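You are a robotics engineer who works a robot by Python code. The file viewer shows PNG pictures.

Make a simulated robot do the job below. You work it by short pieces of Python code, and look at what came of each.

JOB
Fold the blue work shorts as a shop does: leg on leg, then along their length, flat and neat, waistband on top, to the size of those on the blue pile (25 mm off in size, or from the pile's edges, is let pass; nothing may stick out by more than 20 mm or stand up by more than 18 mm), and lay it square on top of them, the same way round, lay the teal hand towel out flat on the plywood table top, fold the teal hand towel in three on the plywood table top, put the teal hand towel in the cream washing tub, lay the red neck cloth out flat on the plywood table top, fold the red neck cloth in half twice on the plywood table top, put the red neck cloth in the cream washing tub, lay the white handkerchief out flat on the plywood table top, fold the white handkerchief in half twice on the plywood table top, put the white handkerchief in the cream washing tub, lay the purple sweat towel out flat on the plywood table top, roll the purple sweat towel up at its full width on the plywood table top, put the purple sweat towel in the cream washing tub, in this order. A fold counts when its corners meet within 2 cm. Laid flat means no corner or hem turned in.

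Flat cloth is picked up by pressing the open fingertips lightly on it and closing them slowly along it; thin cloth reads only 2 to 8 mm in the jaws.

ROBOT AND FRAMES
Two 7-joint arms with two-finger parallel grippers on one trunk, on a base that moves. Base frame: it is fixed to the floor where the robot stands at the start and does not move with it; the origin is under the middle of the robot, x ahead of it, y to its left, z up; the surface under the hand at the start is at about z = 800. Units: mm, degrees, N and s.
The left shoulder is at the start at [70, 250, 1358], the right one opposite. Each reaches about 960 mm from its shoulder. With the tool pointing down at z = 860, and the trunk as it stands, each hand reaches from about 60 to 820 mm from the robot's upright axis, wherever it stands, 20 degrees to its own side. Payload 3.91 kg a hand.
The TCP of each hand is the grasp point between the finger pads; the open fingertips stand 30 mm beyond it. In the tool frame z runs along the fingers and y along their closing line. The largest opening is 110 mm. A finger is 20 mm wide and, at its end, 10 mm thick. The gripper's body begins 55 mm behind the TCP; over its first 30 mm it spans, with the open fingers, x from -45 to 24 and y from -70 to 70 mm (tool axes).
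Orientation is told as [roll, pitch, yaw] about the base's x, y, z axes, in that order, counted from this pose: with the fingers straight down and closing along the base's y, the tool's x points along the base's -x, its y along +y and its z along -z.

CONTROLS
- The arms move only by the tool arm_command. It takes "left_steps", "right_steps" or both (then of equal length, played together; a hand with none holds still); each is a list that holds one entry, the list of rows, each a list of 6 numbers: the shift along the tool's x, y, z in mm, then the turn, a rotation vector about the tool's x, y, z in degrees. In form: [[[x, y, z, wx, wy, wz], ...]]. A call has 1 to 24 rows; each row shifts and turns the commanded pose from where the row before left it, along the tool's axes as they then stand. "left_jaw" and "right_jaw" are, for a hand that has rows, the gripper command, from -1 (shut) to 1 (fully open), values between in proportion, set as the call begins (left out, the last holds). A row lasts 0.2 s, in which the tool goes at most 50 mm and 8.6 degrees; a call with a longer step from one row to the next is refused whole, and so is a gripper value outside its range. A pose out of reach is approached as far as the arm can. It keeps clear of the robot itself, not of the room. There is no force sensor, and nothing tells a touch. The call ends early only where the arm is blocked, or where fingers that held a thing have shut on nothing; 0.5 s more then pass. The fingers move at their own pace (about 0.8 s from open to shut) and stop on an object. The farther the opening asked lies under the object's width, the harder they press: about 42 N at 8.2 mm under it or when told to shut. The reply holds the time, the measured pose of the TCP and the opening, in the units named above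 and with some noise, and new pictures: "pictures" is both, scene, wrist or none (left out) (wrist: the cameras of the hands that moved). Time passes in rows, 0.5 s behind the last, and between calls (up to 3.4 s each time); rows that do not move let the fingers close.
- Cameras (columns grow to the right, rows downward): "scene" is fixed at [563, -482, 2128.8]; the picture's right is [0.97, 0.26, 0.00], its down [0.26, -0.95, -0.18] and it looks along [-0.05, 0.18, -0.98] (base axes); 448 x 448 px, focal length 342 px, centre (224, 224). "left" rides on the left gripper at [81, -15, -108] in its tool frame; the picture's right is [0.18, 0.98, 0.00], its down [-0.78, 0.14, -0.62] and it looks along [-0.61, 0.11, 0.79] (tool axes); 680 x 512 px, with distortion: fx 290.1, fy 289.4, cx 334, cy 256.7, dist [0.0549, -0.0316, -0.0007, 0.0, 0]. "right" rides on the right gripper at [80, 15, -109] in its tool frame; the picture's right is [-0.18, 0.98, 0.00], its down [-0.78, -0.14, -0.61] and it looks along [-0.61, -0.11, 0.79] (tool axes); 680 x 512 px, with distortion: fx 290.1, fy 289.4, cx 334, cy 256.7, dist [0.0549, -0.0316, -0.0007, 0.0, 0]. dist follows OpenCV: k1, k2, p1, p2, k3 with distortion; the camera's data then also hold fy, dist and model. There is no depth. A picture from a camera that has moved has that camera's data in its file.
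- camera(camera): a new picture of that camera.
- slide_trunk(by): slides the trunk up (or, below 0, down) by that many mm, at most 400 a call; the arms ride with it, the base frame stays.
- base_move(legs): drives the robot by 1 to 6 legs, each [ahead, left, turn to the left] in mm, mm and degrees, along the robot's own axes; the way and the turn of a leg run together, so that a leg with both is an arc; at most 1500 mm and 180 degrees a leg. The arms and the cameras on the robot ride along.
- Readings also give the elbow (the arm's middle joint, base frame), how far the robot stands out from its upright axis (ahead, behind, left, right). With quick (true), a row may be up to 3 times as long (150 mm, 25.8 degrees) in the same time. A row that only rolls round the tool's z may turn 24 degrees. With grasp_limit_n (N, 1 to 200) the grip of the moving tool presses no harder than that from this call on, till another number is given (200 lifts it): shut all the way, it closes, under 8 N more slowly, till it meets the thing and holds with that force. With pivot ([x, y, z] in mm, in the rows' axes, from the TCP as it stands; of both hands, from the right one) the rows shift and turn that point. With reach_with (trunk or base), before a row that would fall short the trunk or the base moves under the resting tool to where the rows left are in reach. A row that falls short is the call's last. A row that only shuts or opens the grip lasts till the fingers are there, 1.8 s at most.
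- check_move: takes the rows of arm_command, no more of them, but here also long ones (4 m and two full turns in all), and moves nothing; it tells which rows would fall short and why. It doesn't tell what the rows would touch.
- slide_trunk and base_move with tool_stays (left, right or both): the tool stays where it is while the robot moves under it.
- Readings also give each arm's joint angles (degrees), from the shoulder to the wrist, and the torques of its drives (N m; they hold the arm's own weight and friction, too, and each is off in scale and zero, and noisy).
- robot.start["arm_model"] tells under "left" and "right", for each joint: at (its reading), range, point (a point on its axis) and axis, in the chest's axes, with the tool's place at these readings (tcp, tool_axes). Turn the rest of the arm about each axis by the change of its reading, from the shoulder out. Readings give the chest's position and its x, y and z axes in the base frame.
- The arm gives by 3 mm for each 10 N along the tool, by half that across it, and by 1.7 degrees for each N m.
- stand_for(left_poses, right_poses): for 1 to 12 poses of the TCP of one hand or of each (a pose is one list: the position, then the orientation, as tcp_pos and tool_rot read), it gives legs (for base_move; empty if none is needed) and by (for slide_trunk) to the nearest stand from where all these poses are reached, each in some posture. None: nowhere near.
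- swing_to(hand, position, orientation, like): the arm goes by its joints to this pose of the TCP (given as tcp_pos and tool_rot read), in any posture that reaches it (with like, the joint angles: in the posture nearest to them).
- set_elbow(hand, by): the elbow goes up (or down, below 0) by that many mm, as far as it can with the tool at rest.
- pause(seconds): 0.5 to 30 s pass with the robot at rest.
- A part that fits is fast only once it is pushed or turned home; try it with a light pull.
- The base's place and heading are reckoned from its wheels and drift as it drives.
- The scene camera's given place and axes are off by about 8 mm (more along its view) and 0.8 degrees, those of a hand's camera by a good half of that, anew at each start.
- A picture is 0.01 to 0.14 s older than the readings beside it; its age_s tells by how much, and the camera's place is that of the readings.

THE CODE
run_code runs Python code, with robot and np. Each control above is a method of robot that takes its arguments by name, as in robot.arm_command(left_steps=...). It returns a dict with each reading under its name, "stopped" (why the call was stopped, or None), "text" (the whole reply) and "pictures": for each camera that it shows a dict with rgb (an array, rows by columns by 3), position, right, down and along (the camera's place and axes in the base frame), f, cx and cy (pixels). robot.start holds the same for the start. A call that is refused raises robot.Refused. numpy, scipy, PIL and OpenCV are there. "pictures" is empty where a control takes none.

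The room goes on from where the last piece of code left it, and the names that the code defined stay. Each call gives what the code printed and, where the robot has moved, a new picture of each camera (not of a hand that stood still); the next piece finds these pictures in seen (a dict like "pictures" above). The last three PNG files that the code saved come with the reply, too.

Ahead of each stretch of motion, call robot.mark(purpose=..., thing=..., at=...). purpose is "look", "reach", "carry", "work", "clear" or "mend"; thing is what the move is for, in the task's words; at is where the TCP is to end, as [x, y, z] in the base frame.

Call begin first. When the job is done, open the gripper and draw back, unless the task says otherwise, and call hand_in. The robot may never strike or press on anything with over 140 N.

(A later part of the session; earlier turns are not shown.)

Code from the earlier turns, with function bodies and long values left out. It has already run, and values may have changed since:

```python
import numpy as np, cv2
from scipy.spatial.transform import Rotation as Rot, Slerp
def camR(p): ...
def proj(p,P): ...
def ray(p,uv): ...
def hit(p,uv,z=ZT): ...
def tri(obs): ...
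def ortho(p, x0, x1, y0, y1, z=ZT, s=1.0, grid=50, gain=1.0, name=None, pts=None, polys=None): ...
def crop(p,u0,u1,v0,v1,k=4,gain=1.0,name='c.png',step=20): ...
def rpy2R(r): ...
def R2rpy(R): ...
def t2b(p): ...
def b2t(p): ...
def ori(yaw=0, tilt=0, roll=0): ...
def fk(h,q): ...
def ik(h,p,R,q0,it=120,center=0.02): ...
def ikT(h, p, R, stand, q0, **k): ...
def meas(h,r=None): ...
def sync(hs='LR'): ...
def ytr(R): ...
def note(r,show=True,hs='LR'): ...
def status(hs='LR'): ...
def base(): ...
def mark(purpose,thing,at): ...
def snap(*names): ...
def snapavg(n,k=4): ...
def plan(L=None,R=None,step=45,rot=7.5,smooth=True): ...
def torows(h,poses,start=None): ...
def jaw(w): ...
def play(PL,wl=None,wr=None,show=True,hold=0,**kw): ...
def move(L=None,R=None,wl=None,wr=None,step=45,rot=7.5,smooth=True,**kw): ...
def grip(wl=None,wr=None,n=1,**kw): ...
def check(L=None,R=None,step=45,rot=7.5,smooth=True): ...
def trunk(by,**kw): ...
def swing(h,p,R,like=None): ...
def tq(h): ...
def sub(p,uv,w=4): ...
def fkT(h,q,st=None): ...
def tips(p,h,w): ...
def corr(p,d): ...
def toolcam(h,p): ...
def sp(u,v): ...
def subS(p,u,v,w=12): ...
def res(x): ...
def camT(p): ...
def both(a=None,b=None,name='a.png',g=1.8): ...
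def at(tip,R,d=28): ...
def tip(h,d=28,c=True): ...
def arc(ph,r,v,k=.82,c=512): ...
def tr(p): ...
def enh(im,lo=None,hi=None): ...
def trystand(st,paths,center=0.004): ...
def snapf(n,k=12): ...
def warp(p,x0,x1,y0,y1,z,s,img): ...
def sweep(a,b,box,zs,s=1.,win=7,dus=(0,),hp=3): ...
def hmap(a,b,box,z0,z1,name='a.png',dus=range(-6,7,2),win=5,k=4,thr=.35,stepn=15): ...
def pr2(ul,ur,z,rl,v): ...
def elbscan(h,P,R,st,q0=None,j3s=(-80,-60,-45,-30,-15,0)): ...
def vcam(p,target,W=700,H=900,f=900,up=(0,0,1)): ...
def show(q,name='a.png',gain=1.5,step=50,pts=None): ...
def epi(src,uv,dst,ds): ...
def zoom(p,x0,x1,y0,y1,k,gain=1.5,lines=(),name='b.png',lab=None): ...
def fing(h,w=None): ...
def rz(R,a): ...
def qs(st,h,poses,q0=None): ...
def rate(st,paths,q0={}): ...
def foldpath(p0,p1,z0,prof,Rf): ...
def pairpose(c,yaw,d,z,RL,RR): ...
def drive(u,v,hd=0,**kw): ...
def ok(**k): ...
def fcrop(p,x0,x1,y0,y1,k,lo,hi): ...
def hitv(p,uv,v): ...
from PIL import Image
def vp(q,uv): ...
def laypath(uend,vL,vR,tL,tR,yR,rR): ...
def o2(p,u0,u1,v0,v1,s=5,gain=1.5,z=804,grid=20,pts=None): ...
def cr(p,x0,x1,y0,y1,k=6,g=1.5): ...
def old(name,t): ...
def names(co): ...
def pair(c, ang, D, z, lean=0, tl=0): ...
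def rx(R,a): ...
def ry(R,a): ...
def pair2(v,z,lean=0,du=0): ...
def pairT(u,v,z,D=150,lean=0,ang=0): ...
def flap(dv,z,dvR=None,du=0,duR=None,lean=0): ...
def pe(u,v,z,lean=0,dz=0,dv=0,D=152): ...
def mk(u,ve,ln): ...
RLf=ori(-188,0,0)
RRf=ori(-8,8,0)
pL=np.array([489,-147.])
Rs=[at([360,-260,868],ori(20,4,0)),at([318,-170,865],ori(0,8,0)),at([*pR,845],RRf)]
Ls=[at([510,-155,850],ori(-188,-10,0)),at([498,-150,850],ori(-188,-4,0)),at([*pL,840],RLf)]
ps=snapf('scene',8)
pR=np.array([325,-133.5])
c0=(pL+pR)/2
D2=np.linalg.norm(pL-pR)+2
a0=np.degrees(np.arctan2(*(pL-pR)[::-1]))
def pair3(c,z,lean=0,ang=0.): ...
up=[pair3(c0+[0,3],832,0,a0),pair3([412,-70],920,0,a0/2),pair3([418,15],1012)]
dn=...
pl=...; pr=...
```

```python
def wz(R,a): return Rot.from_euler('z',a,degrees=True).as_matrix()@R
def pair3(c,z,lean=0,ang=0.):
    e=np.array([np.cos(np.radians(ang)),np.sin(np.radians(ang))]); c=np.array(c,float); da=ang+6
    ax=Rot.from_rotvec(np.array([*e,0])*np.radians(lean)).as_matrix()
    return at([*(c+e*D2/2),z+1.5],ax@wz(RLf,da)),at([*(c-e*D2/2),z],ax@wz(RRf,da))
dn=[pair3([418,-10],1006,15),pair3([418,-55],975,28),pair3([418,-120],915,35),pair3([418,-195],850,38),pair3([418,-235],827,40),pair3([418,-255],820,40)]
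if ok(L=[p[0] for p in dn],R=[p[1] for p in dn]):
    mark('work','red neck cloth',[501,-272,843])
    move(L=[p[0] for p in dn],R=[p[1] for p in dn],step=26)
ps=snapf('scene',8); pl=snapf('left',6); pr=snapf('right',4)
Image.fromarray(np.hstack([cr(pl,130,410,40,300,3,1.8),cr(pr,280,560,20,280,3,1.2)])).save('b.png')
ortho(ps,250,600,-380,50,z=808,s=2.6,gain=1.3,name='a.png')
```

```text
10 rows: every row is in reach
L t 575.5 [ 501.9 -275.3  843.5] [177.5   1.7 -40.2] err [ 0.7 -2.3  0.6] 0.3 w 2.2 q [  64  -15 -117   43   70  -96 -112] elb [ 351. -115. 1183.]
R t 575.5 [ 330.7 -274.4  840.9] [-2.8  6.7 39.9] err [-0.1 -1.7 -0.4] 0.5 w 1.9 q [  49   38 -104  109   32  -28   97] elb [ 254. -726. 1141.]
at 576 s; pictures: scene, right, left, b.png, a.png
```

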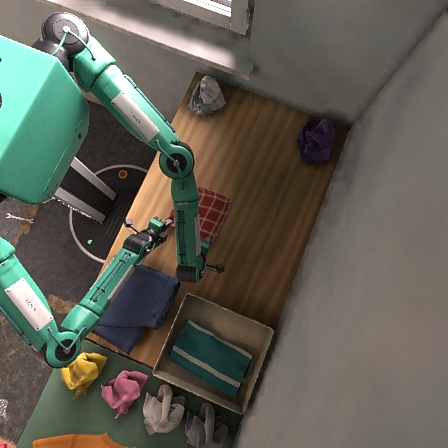

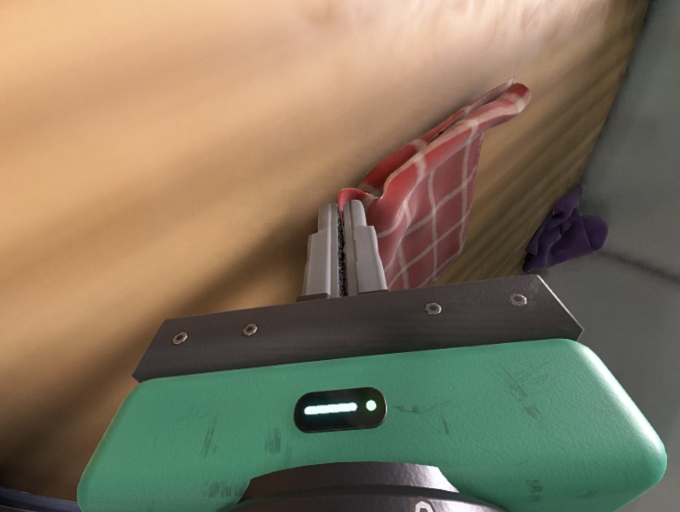

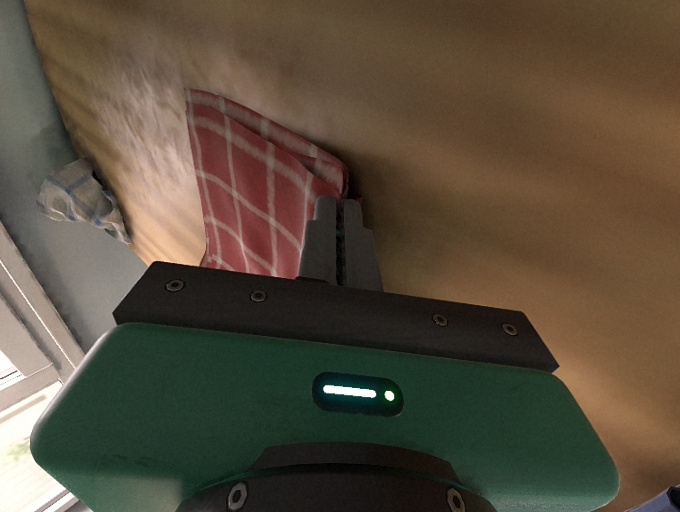

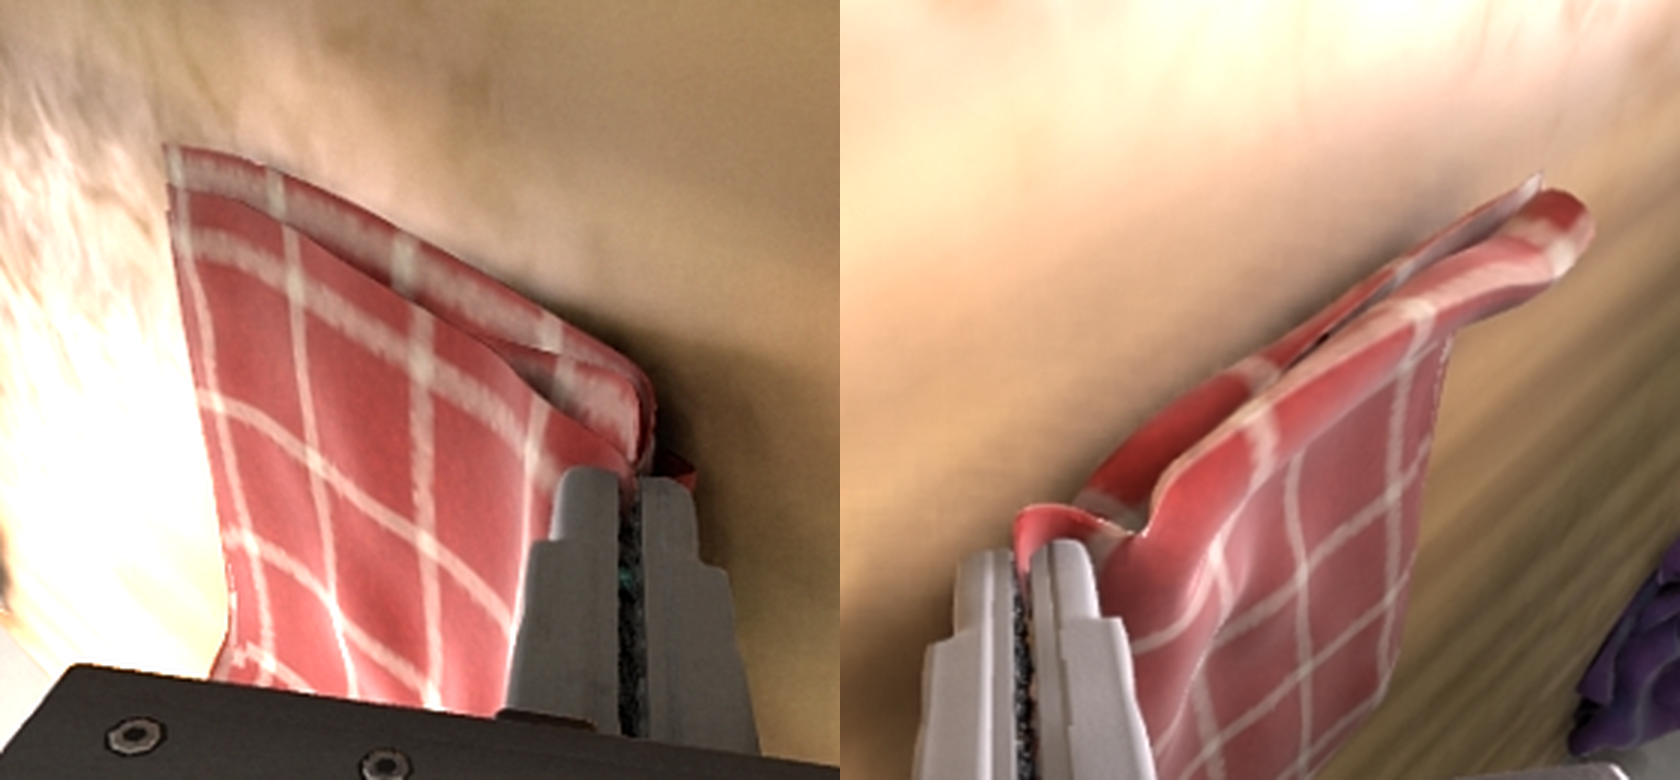

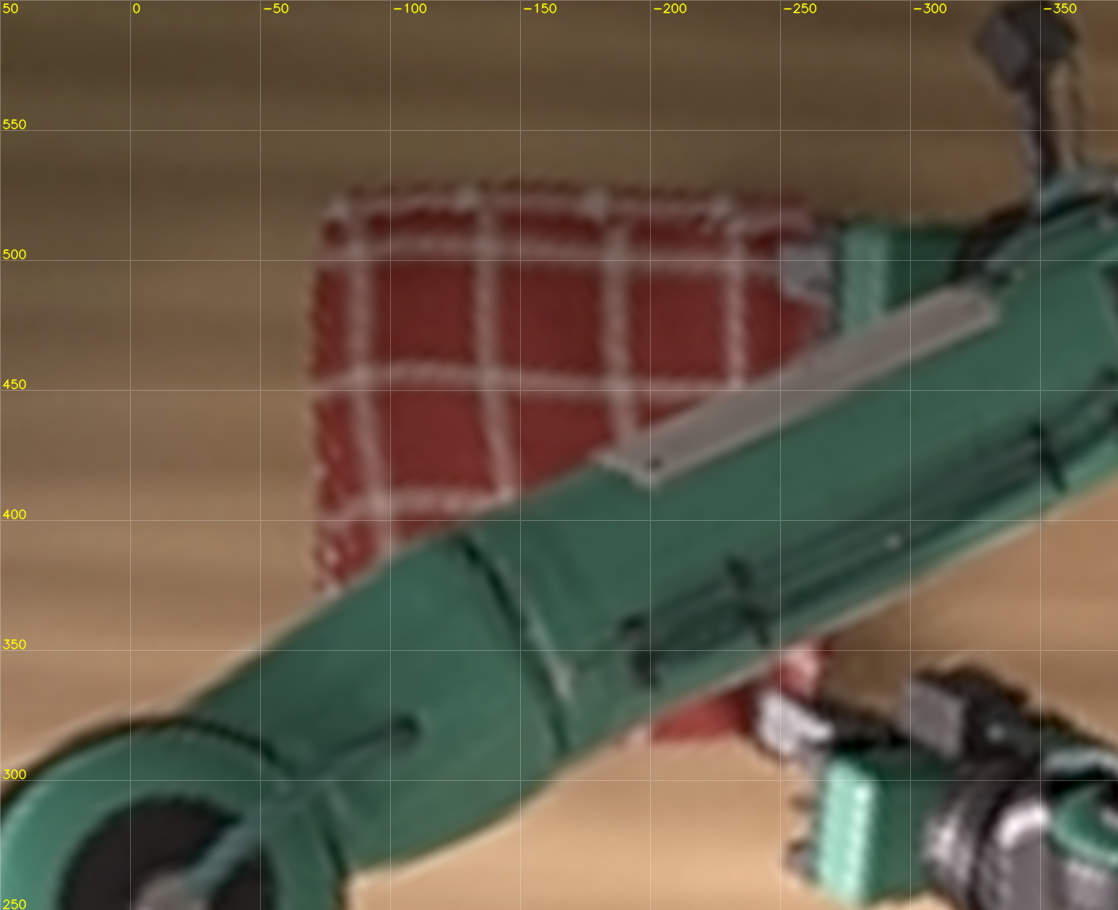

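```python
pl=snapf('left',16)
for nm,uv,z_ in [('3rd',(184.3,88.3),807),('top',(185.7,102),808),('2nd',(185.3,110.7),807.5)]: print(nm,hit(pl,uv,z_))
Image.fromarray(cr(pl,165,265,70,150,13,1.8)).save('b.png')
Image.fromarray(o2(pl,440,550,-280,-50,s=6,gain=1.8,grid=10,z=807)).save('a.png')
print(pl['position'])
```

```text
3rd [526.9 -76.2 807. ]
top [517.3 -76.9 808. ]
2nd [509.7 -72.9 807.5]
[ 584.  -338.1  939.3]
at 576 s; pictures: b.png, a.png
```

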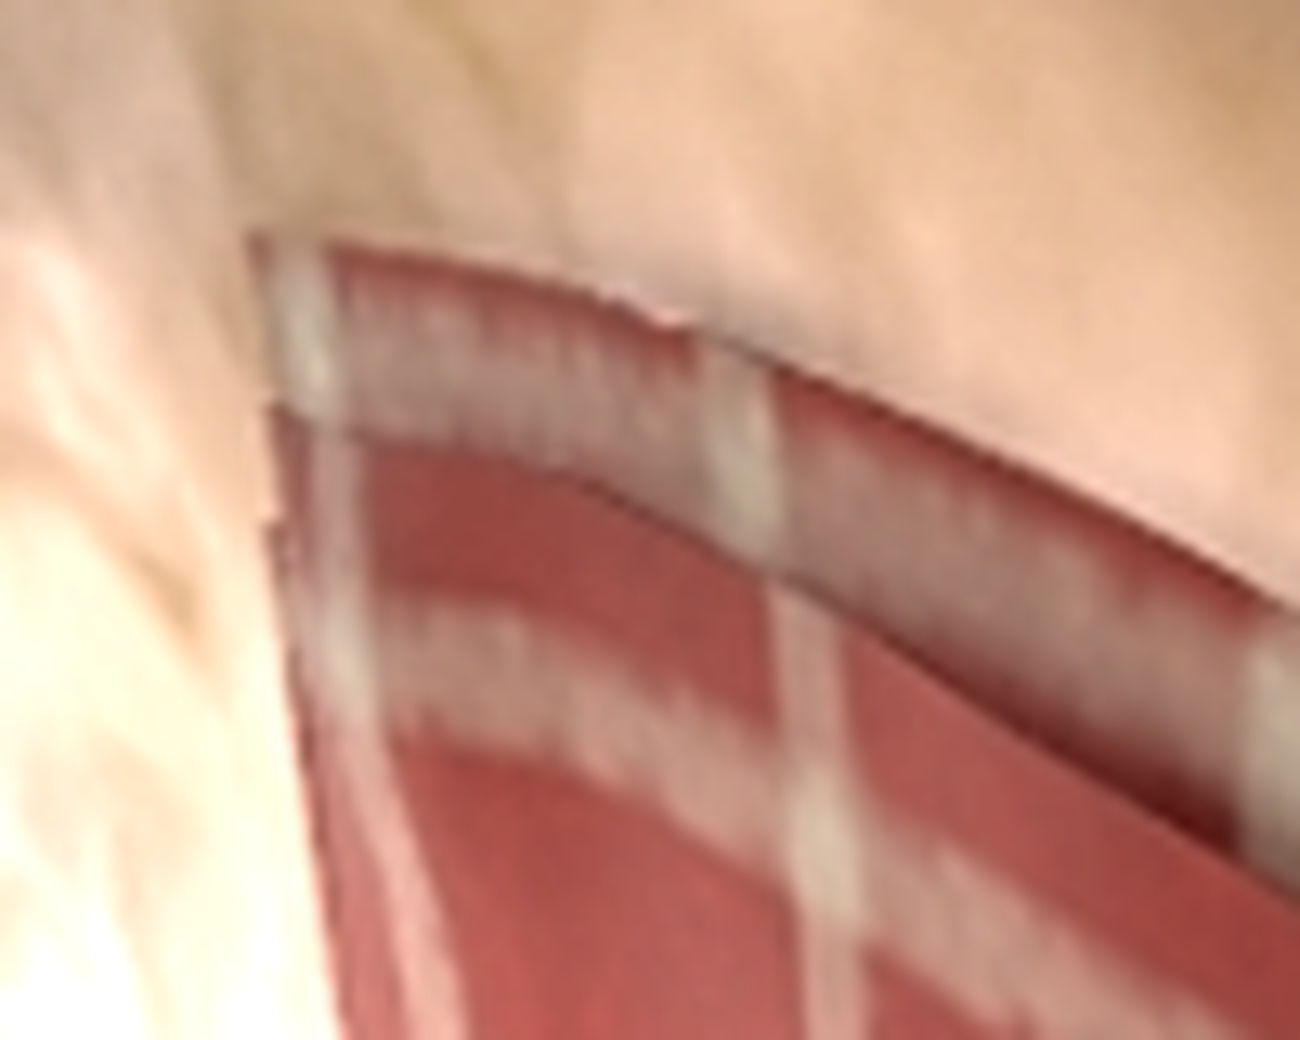

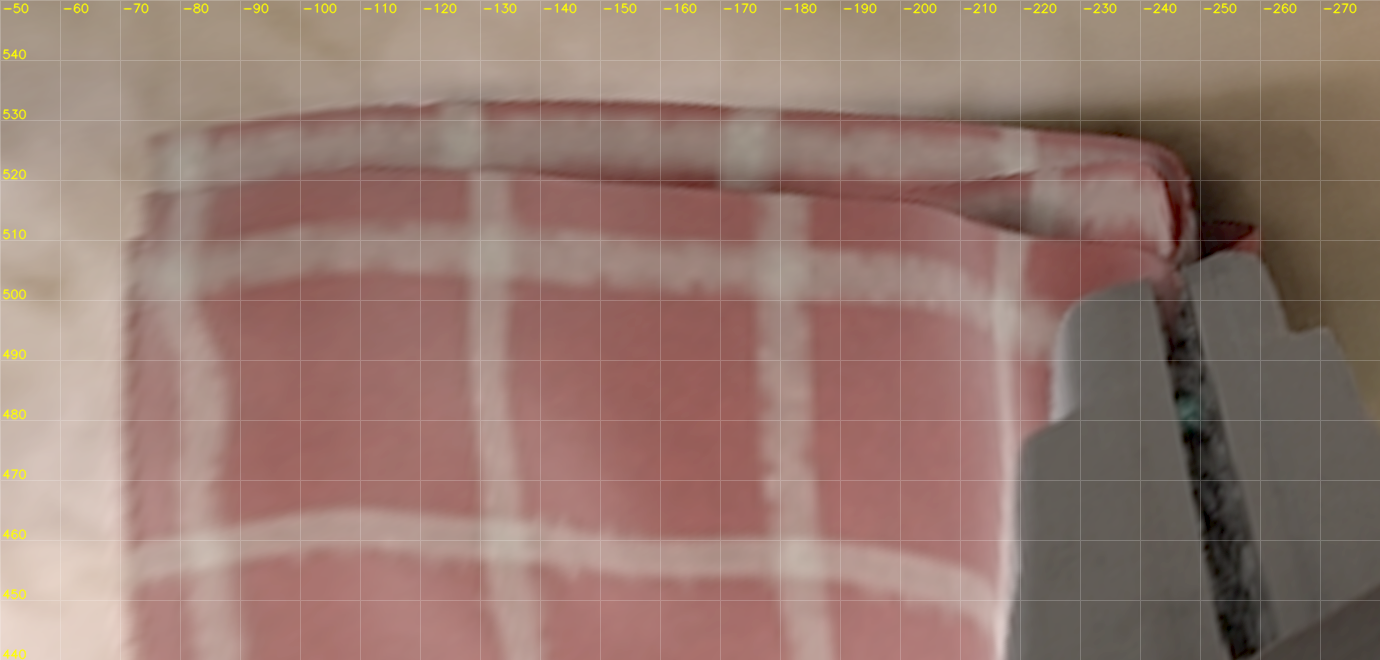

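```python
mark('clear','red neck cloth',[501,-305,870])
REL=[pair3([418,-255],823,40),pair3([418,-255],823,40),pair3([418,-273],827,39),pair3([418,-292],846,35)]
if ok(L=[p[0] for p in REL],R=[p[1] for p in REL]):
    play({'L':[p[0] for p in REL],'R':[p[1] for p in REL]},wl=22,wr=22)
pl_rel=snapf('left',8); pr_rel=snapf('right',8)
Ls=[at([505,-245,895],ori(-175,0,-18)),at([515,-130,890],ori(-140,10,0)),at([505,-62,838],ori(-110,30,0))]
Rs=[at([335,-300,880],ori(0,8,30)),at([335,-305,890],ori(0,8,30)),at([335,-305,890],ori(0,8,30))]
if ok(L=Ls,R=Rs): move(L=Ls,R=Rs,wl=60,step=40,rot=8.3)
ps=snapf('scene',8); pl=snapf('left',12)
Image.fromarray(o2(pl,420,560,-200,-40,s=7,gain=1.7,grid=10,z=807)).save('b.png')
ortho(ps,250,600,-380,50,z=808,s=2.6,gain=1.3,name='a.png')
Image.fromarray(np.hstack([cr(pl_rel,150,410,60,300,3,1.8),cr(pr_rel,280,540,40,280,3,1.2)])).save('c.png')
```

```text
2 rows: every row is in reach
L t 578.0 [ 502.8 -309.3  871. ] [177.6   1.5 -34.9] err [ 1.5 -1.3  0.6] 0.1 w 22.1 q [  67  -16 -114   46   73  -95 -111] elb [ 359. -120. 1203.]
R t 578.0 [ 330.5 -307.7  868.7] [-2.6  6.7 35.2] err [-0.3  0.1 -0.1] 0.4 w 21.8 q [  54   43 -106  115   36  -34   96] elb [ 254. -751. 1172.]
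13 rows: every row is in reach
L t 581.6 [510.  -49.1 862.6] [-109.8   29.7    0.1] err [ 0.2 -0.2  0.4] 0.4 w 60.2 q [ 55  41 -86  79  99 -59 -83] elb [ 273.  252. 1179.]
R t 581.6 [ 330.  -319.3  913.8] [-0.2  8.1 30.1] err [-1.1 -0.4 -0.2] 0.3 w 21.8 q [  60   44 -107  122   40  -42   96] elb [ 266. -761. 1205.]
at 582 s; pictures: scene, right, left, b.png, a.png, c.png
```

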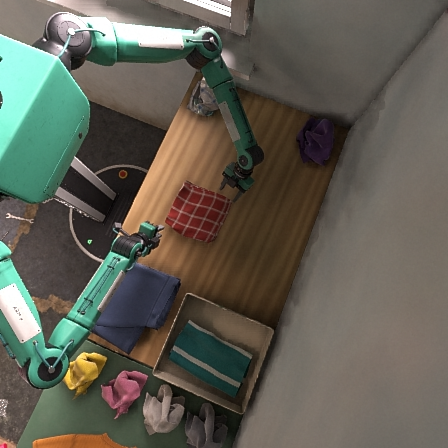

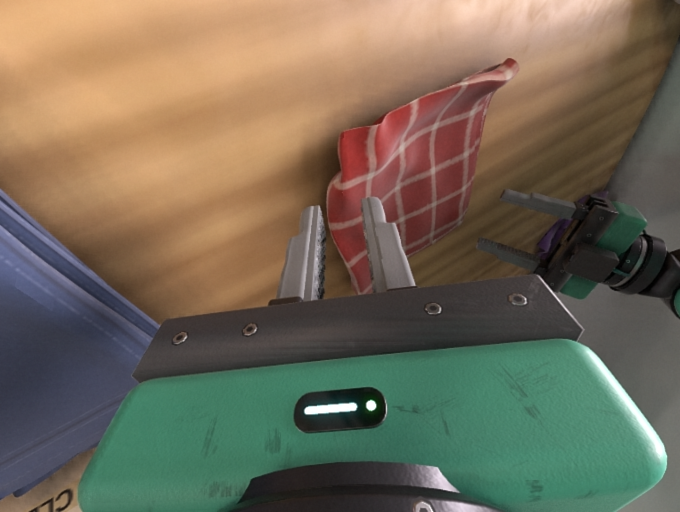

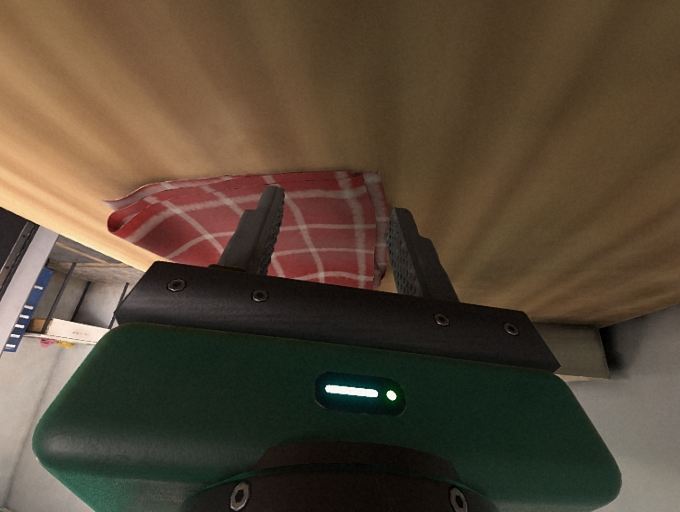

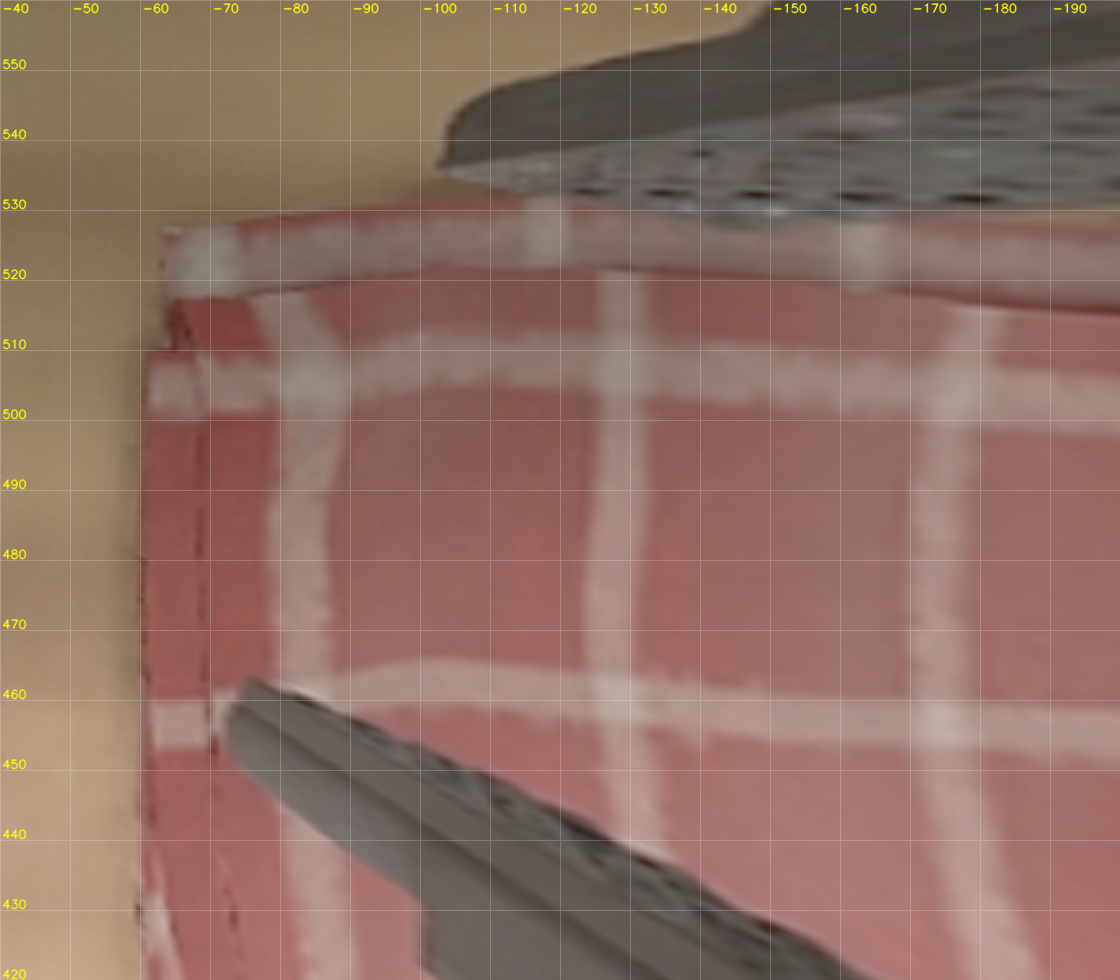

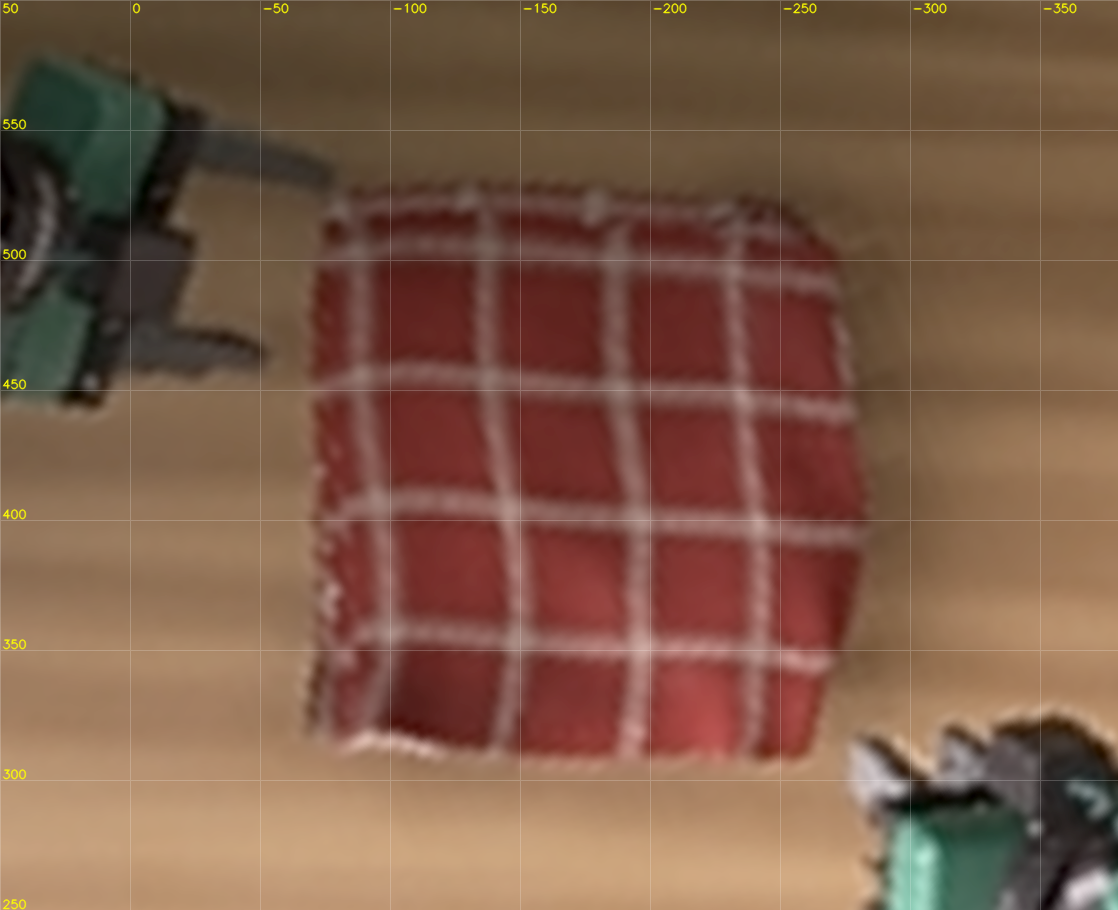

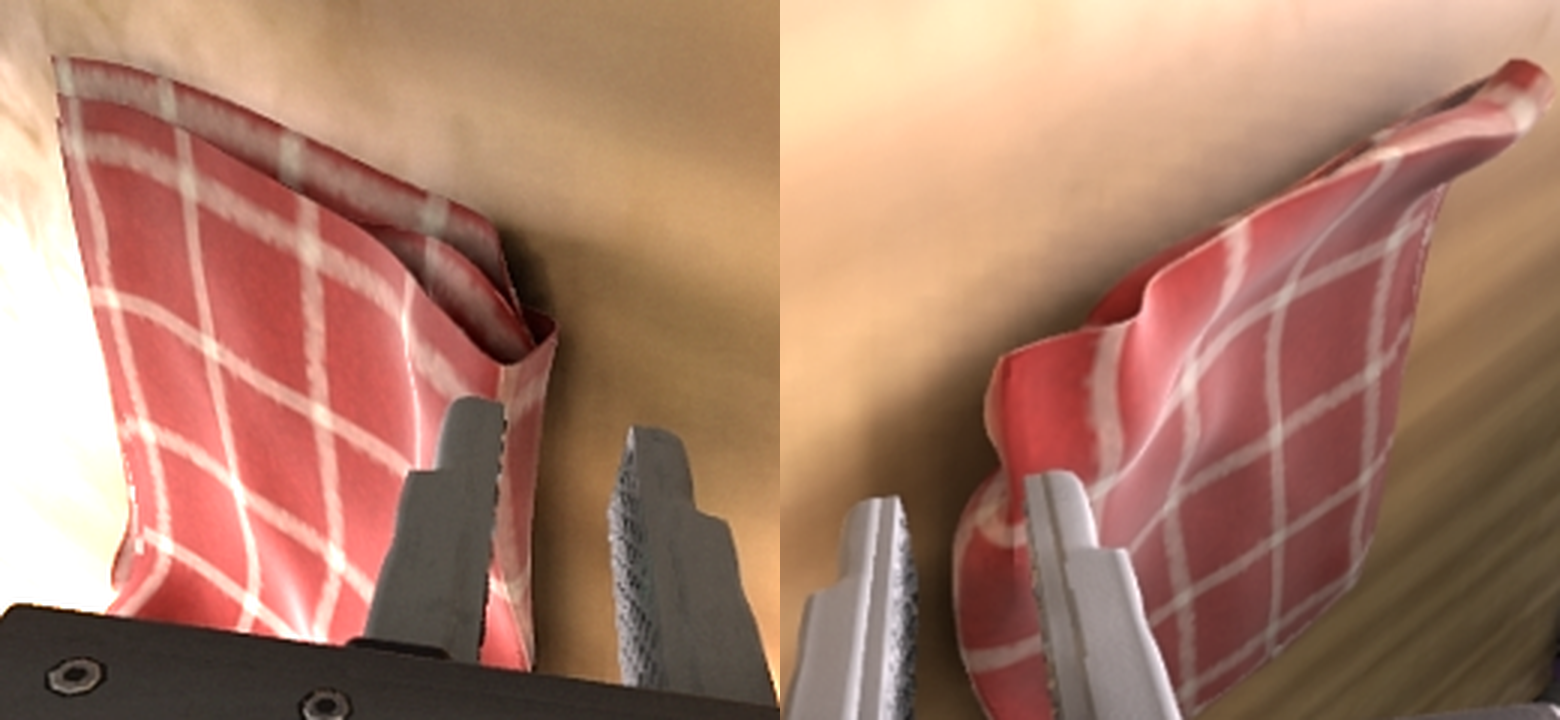

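```python
pl_now=pl
p575=old('left',575.5); p569=old('left',569.5)
Image.fromarray(np.hstack([cr(p575,300,380,140,230,9,2.2),cr(pl_rel,270,350,120,210,9,2.2)])).save('a.png')
Image.fromarray(cr(p569,300,390,90,220,8,2.6)).save('b.png')
q=vcam(pl_now,[510,-100,808],W=1400,H=600,f=2200); show(q,'c.png',gain=1.9)
print(pl_rel['position'],p569['position'])
```

```text
[ 584.6 -363.6  972.2] [ 585.3   13.8 1154.9]
at 582 s; pictures: a.png, b.png, c.png
```

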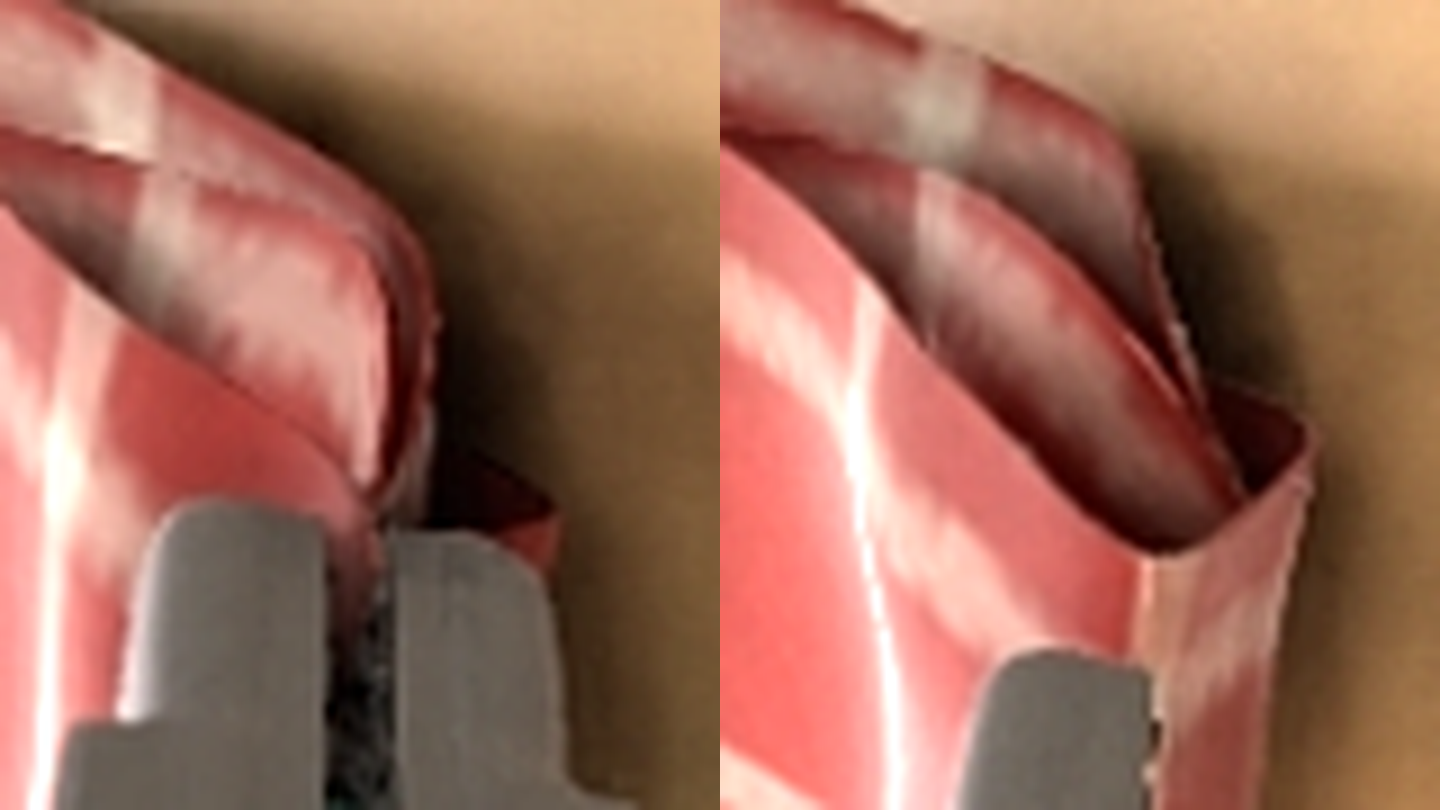

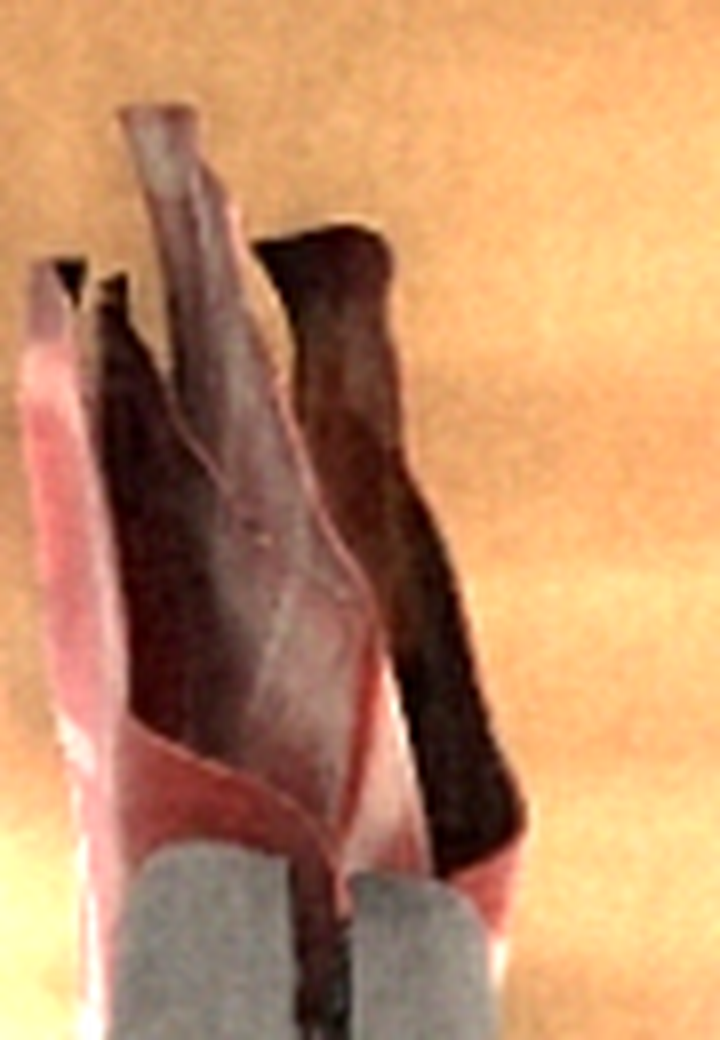

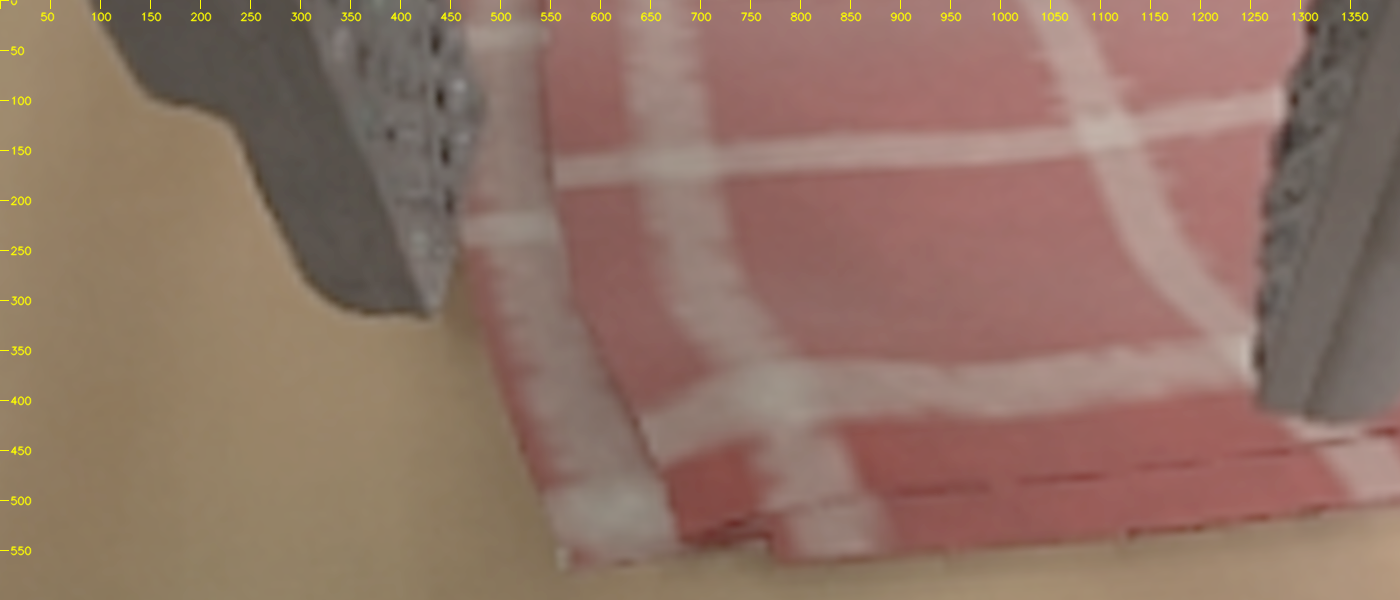

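```python
def onu(p,uv,u0):
    a_=hit(p,uv,800.); c_=p['position']; s_=(u0-c_[0])/(a_[0]-c_[0]); return np.round(c_+s_*(a_-c_),1)
for u0 in (510,514,518):
    print(u0,'bulge',onu(p575,(361.7,197.8),u0),'| rel low corner',onu(pl_rel,(335.6,167.8),u0),'apex',onu(pl_rel,(318.9,181.7),u0),'4th stripe',onu(pl_rel,(286.1,151.5),u0))
print(tri([(p575,(300+95/9,140+270/9)),(pl_rel,(286.1,151.5))]))
q=vcam(ps,[500,-250,815],W=700,H=700,f=6000,up=(1,0,0)); show(q,'a.png',gain=1.6)
```

```text
510 bulge [ 510.  -258.6  804.7] | rel low corner [ 510.  -260.2  805.7] apex [ 510.  -266.9  833.3] 4th stripe [ 510.  -220.7  812.3]
514 bulge [ 514.  -262.9  812. ] | rel low corner [ 514.  -265.7  814.6] apex [ 514.  -272.1  840.8] 4th stripe [ 514.  -228.3  820.9]
518 bulge [ 518.  -267.2  819.2] | rel low corner [ 518.  -271.2  823.6] apex [ 518.  -277.2  848.2] 4th stripe [ 518.  -236.   829.5]
(array([ 478.9, -162. ,  745.1]), [1.0, 1.0])
at 582 s; pictures: a.png
```

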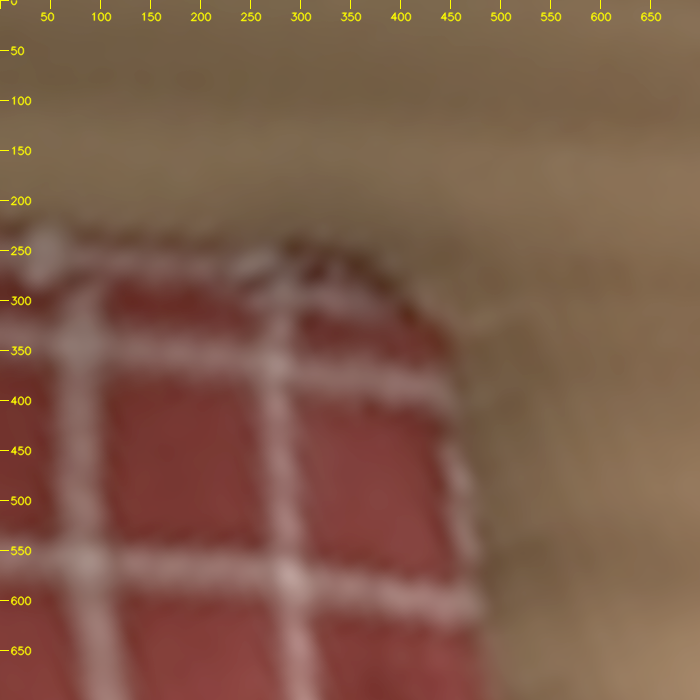

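```python
RRp=ori(5,15,0); RLp=ori(-92,30,0)
Rs=[at([440,-260,885],ori(3,12,15)),at([532,-195,835],RRp)]
Ls=[at([485,-66,838],ori(-100,30,0)),at([470,-71,830],RLp)]
if ok(L=Ls,R=Rs):
    mark('mend','red neck cloth',[527,-195,862])
    move(L=Ls,R=Rs,wl=0,wr=0,step=40,rot=8.3,grasp_limit_n=200)
status()
pl=snapf('left',8); pr=snapf('right',8)
Image.fromarray(np.hstack([o2(pl,420,550,-130,-40,s=7,gain=1.7,grid=10,z=807.5),o2(pr,450,580,-240,-130,s=7,gain=1.4,grid=10,z=804.5)])).save('a.png')
```

```text
6 rows: every row is in reach
L t 583.5 [470.7 -57.1 854.5] [-92.1  30.4  -0.1] err [ 0.2 -0.   0.3] 0.4 w 0.0 q [ 53  46 -88  91  90 -46 -58] elb [ 243.  283. 1182.]
R t 583.5 [ 523.4 -195.1  862.6] [ 4.7 15.3 -0.1] err [-1.3  0.5  0.6] 0.5 w 0.0 q [  69    7 -110   78   56  -62   81] elb [ 381. -522. 1210.]
L t 583.5 [470.7 -57.1 854.5] [-92.1  30.4  -0.1] err [ 0.2 -0.   0.3] 0.4 w 0.0 q [ 53  46 -88  91  90 -46 -58] elb [ 243.  283. 1182.]
R t 583.5 [ 523.4 -195.1  862.6] [ 4.7 15.3 -0.1] err [-1.3  0.5  0.6] 0.5 w 0.0 q [  69    7 -110   78   56  -62   81] elb [ 381. -522. 1210.]
at 584 s; pictures: scene, right, left, a.png
```

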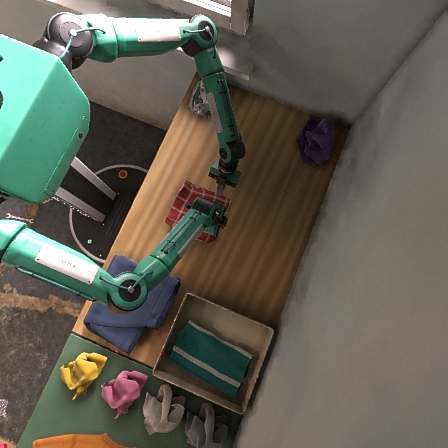

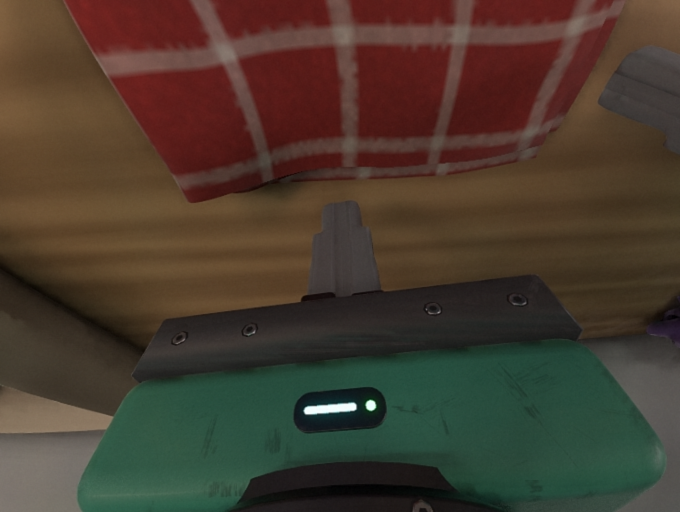

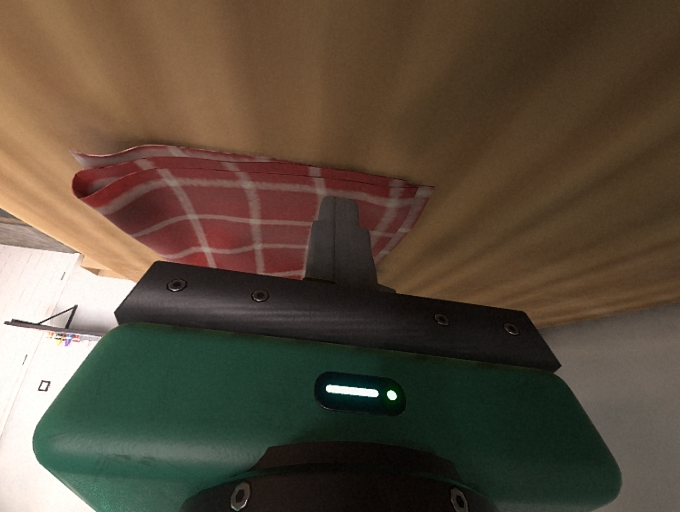

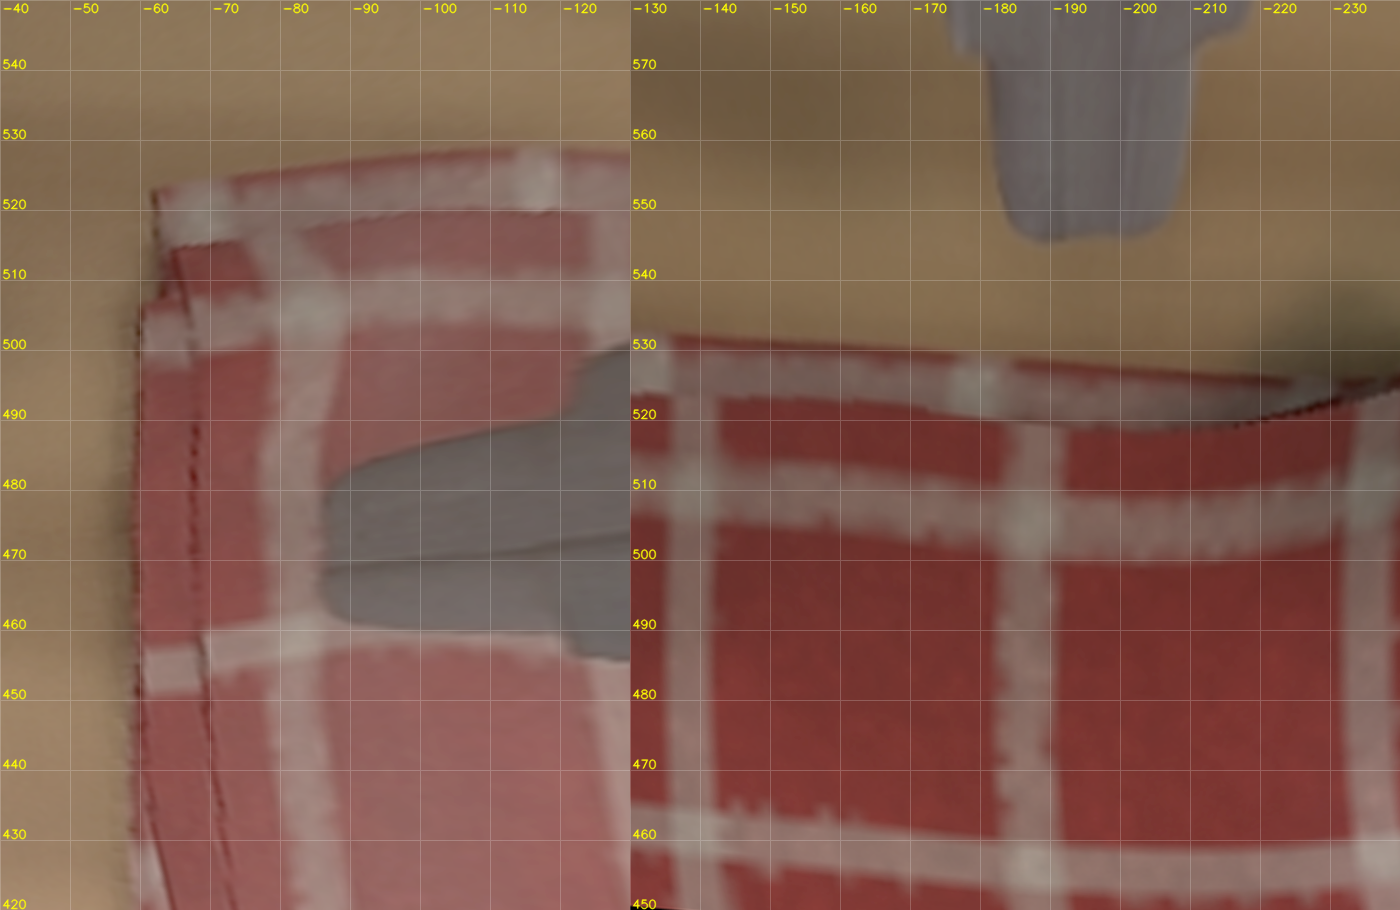

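```python
move(L=[at([470,-71.7,818],RLp),at([470,-71.7,811.2],RLp)],R=[at([534,-192,815],RRp),at([534,-192,804.8],RRp)],step=15)
play({'L':[at([475.5,-71.7,811.2],RLp),at([481,-71.7,811.2],RLp)]})
move(L=[at([481,-68,826],RLp),at([490,-58,838],ori(-100,30,0))],R=[at([535,-192,825],RRp),at([530,-200,850],RRp)],step=25)
pl=snapf('left',10); pr=snapf('right',8)
Image.fromarray(np.hstack([o2(pl,420,550,-130,-40,s=7,gain=1.7,grid=10,z=807.5),o2(pr,450,580,-180,-50,s=7,gain=1.4,grid=10,z=805.5)])).save('a.png')
```

```text
L t 585.1 [471.  -57.6 836.5] [-92.   30.4   0. ] err [0.5 0.1 1.1] 0.4 w 0.0 q [ 51  45 -88  88  90 -45 -60] elb [ 244.  276. 1172.]
R t 585.1 [ 526.2 -191.6  834.5] [ 4.8 15.4  0. ] err [-0.6  1.1  2.7] 0.4 w 0.0 q [  67    5 -111   73   56  -59   80] elb [ 377. -509. 1195.]
L t 585.9 [482.1 -58.6 836.3] [-92.1  30.4  -0.1] err [ 0.6 -0.9  0.9] 0.4 w 0.0 q [ 51  44 -88  86  92 -46 -61] elb [ 249.  271. 1170.]
L t 587.3 [493.3 -44.6 862.7] [-100.1   30.1   -0.1] err [ 0.9 -0.4  0.5] 0.1 w 0.0 q [ 54  45 -86  85  96 -53 -71] elb [ 254.  274. 1183.]
R t 587.3 [ 522.5 -200.8  877.6] [ 4.8 15.2 -0.1] err [-0.3 -0.2  0.6] 0.3 w 0.0 q [  71    8 -110   80   57  -62   82] elb [ 386. -530. 1222.]
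at 587 s; pictures: scene, right, left, a.png
```

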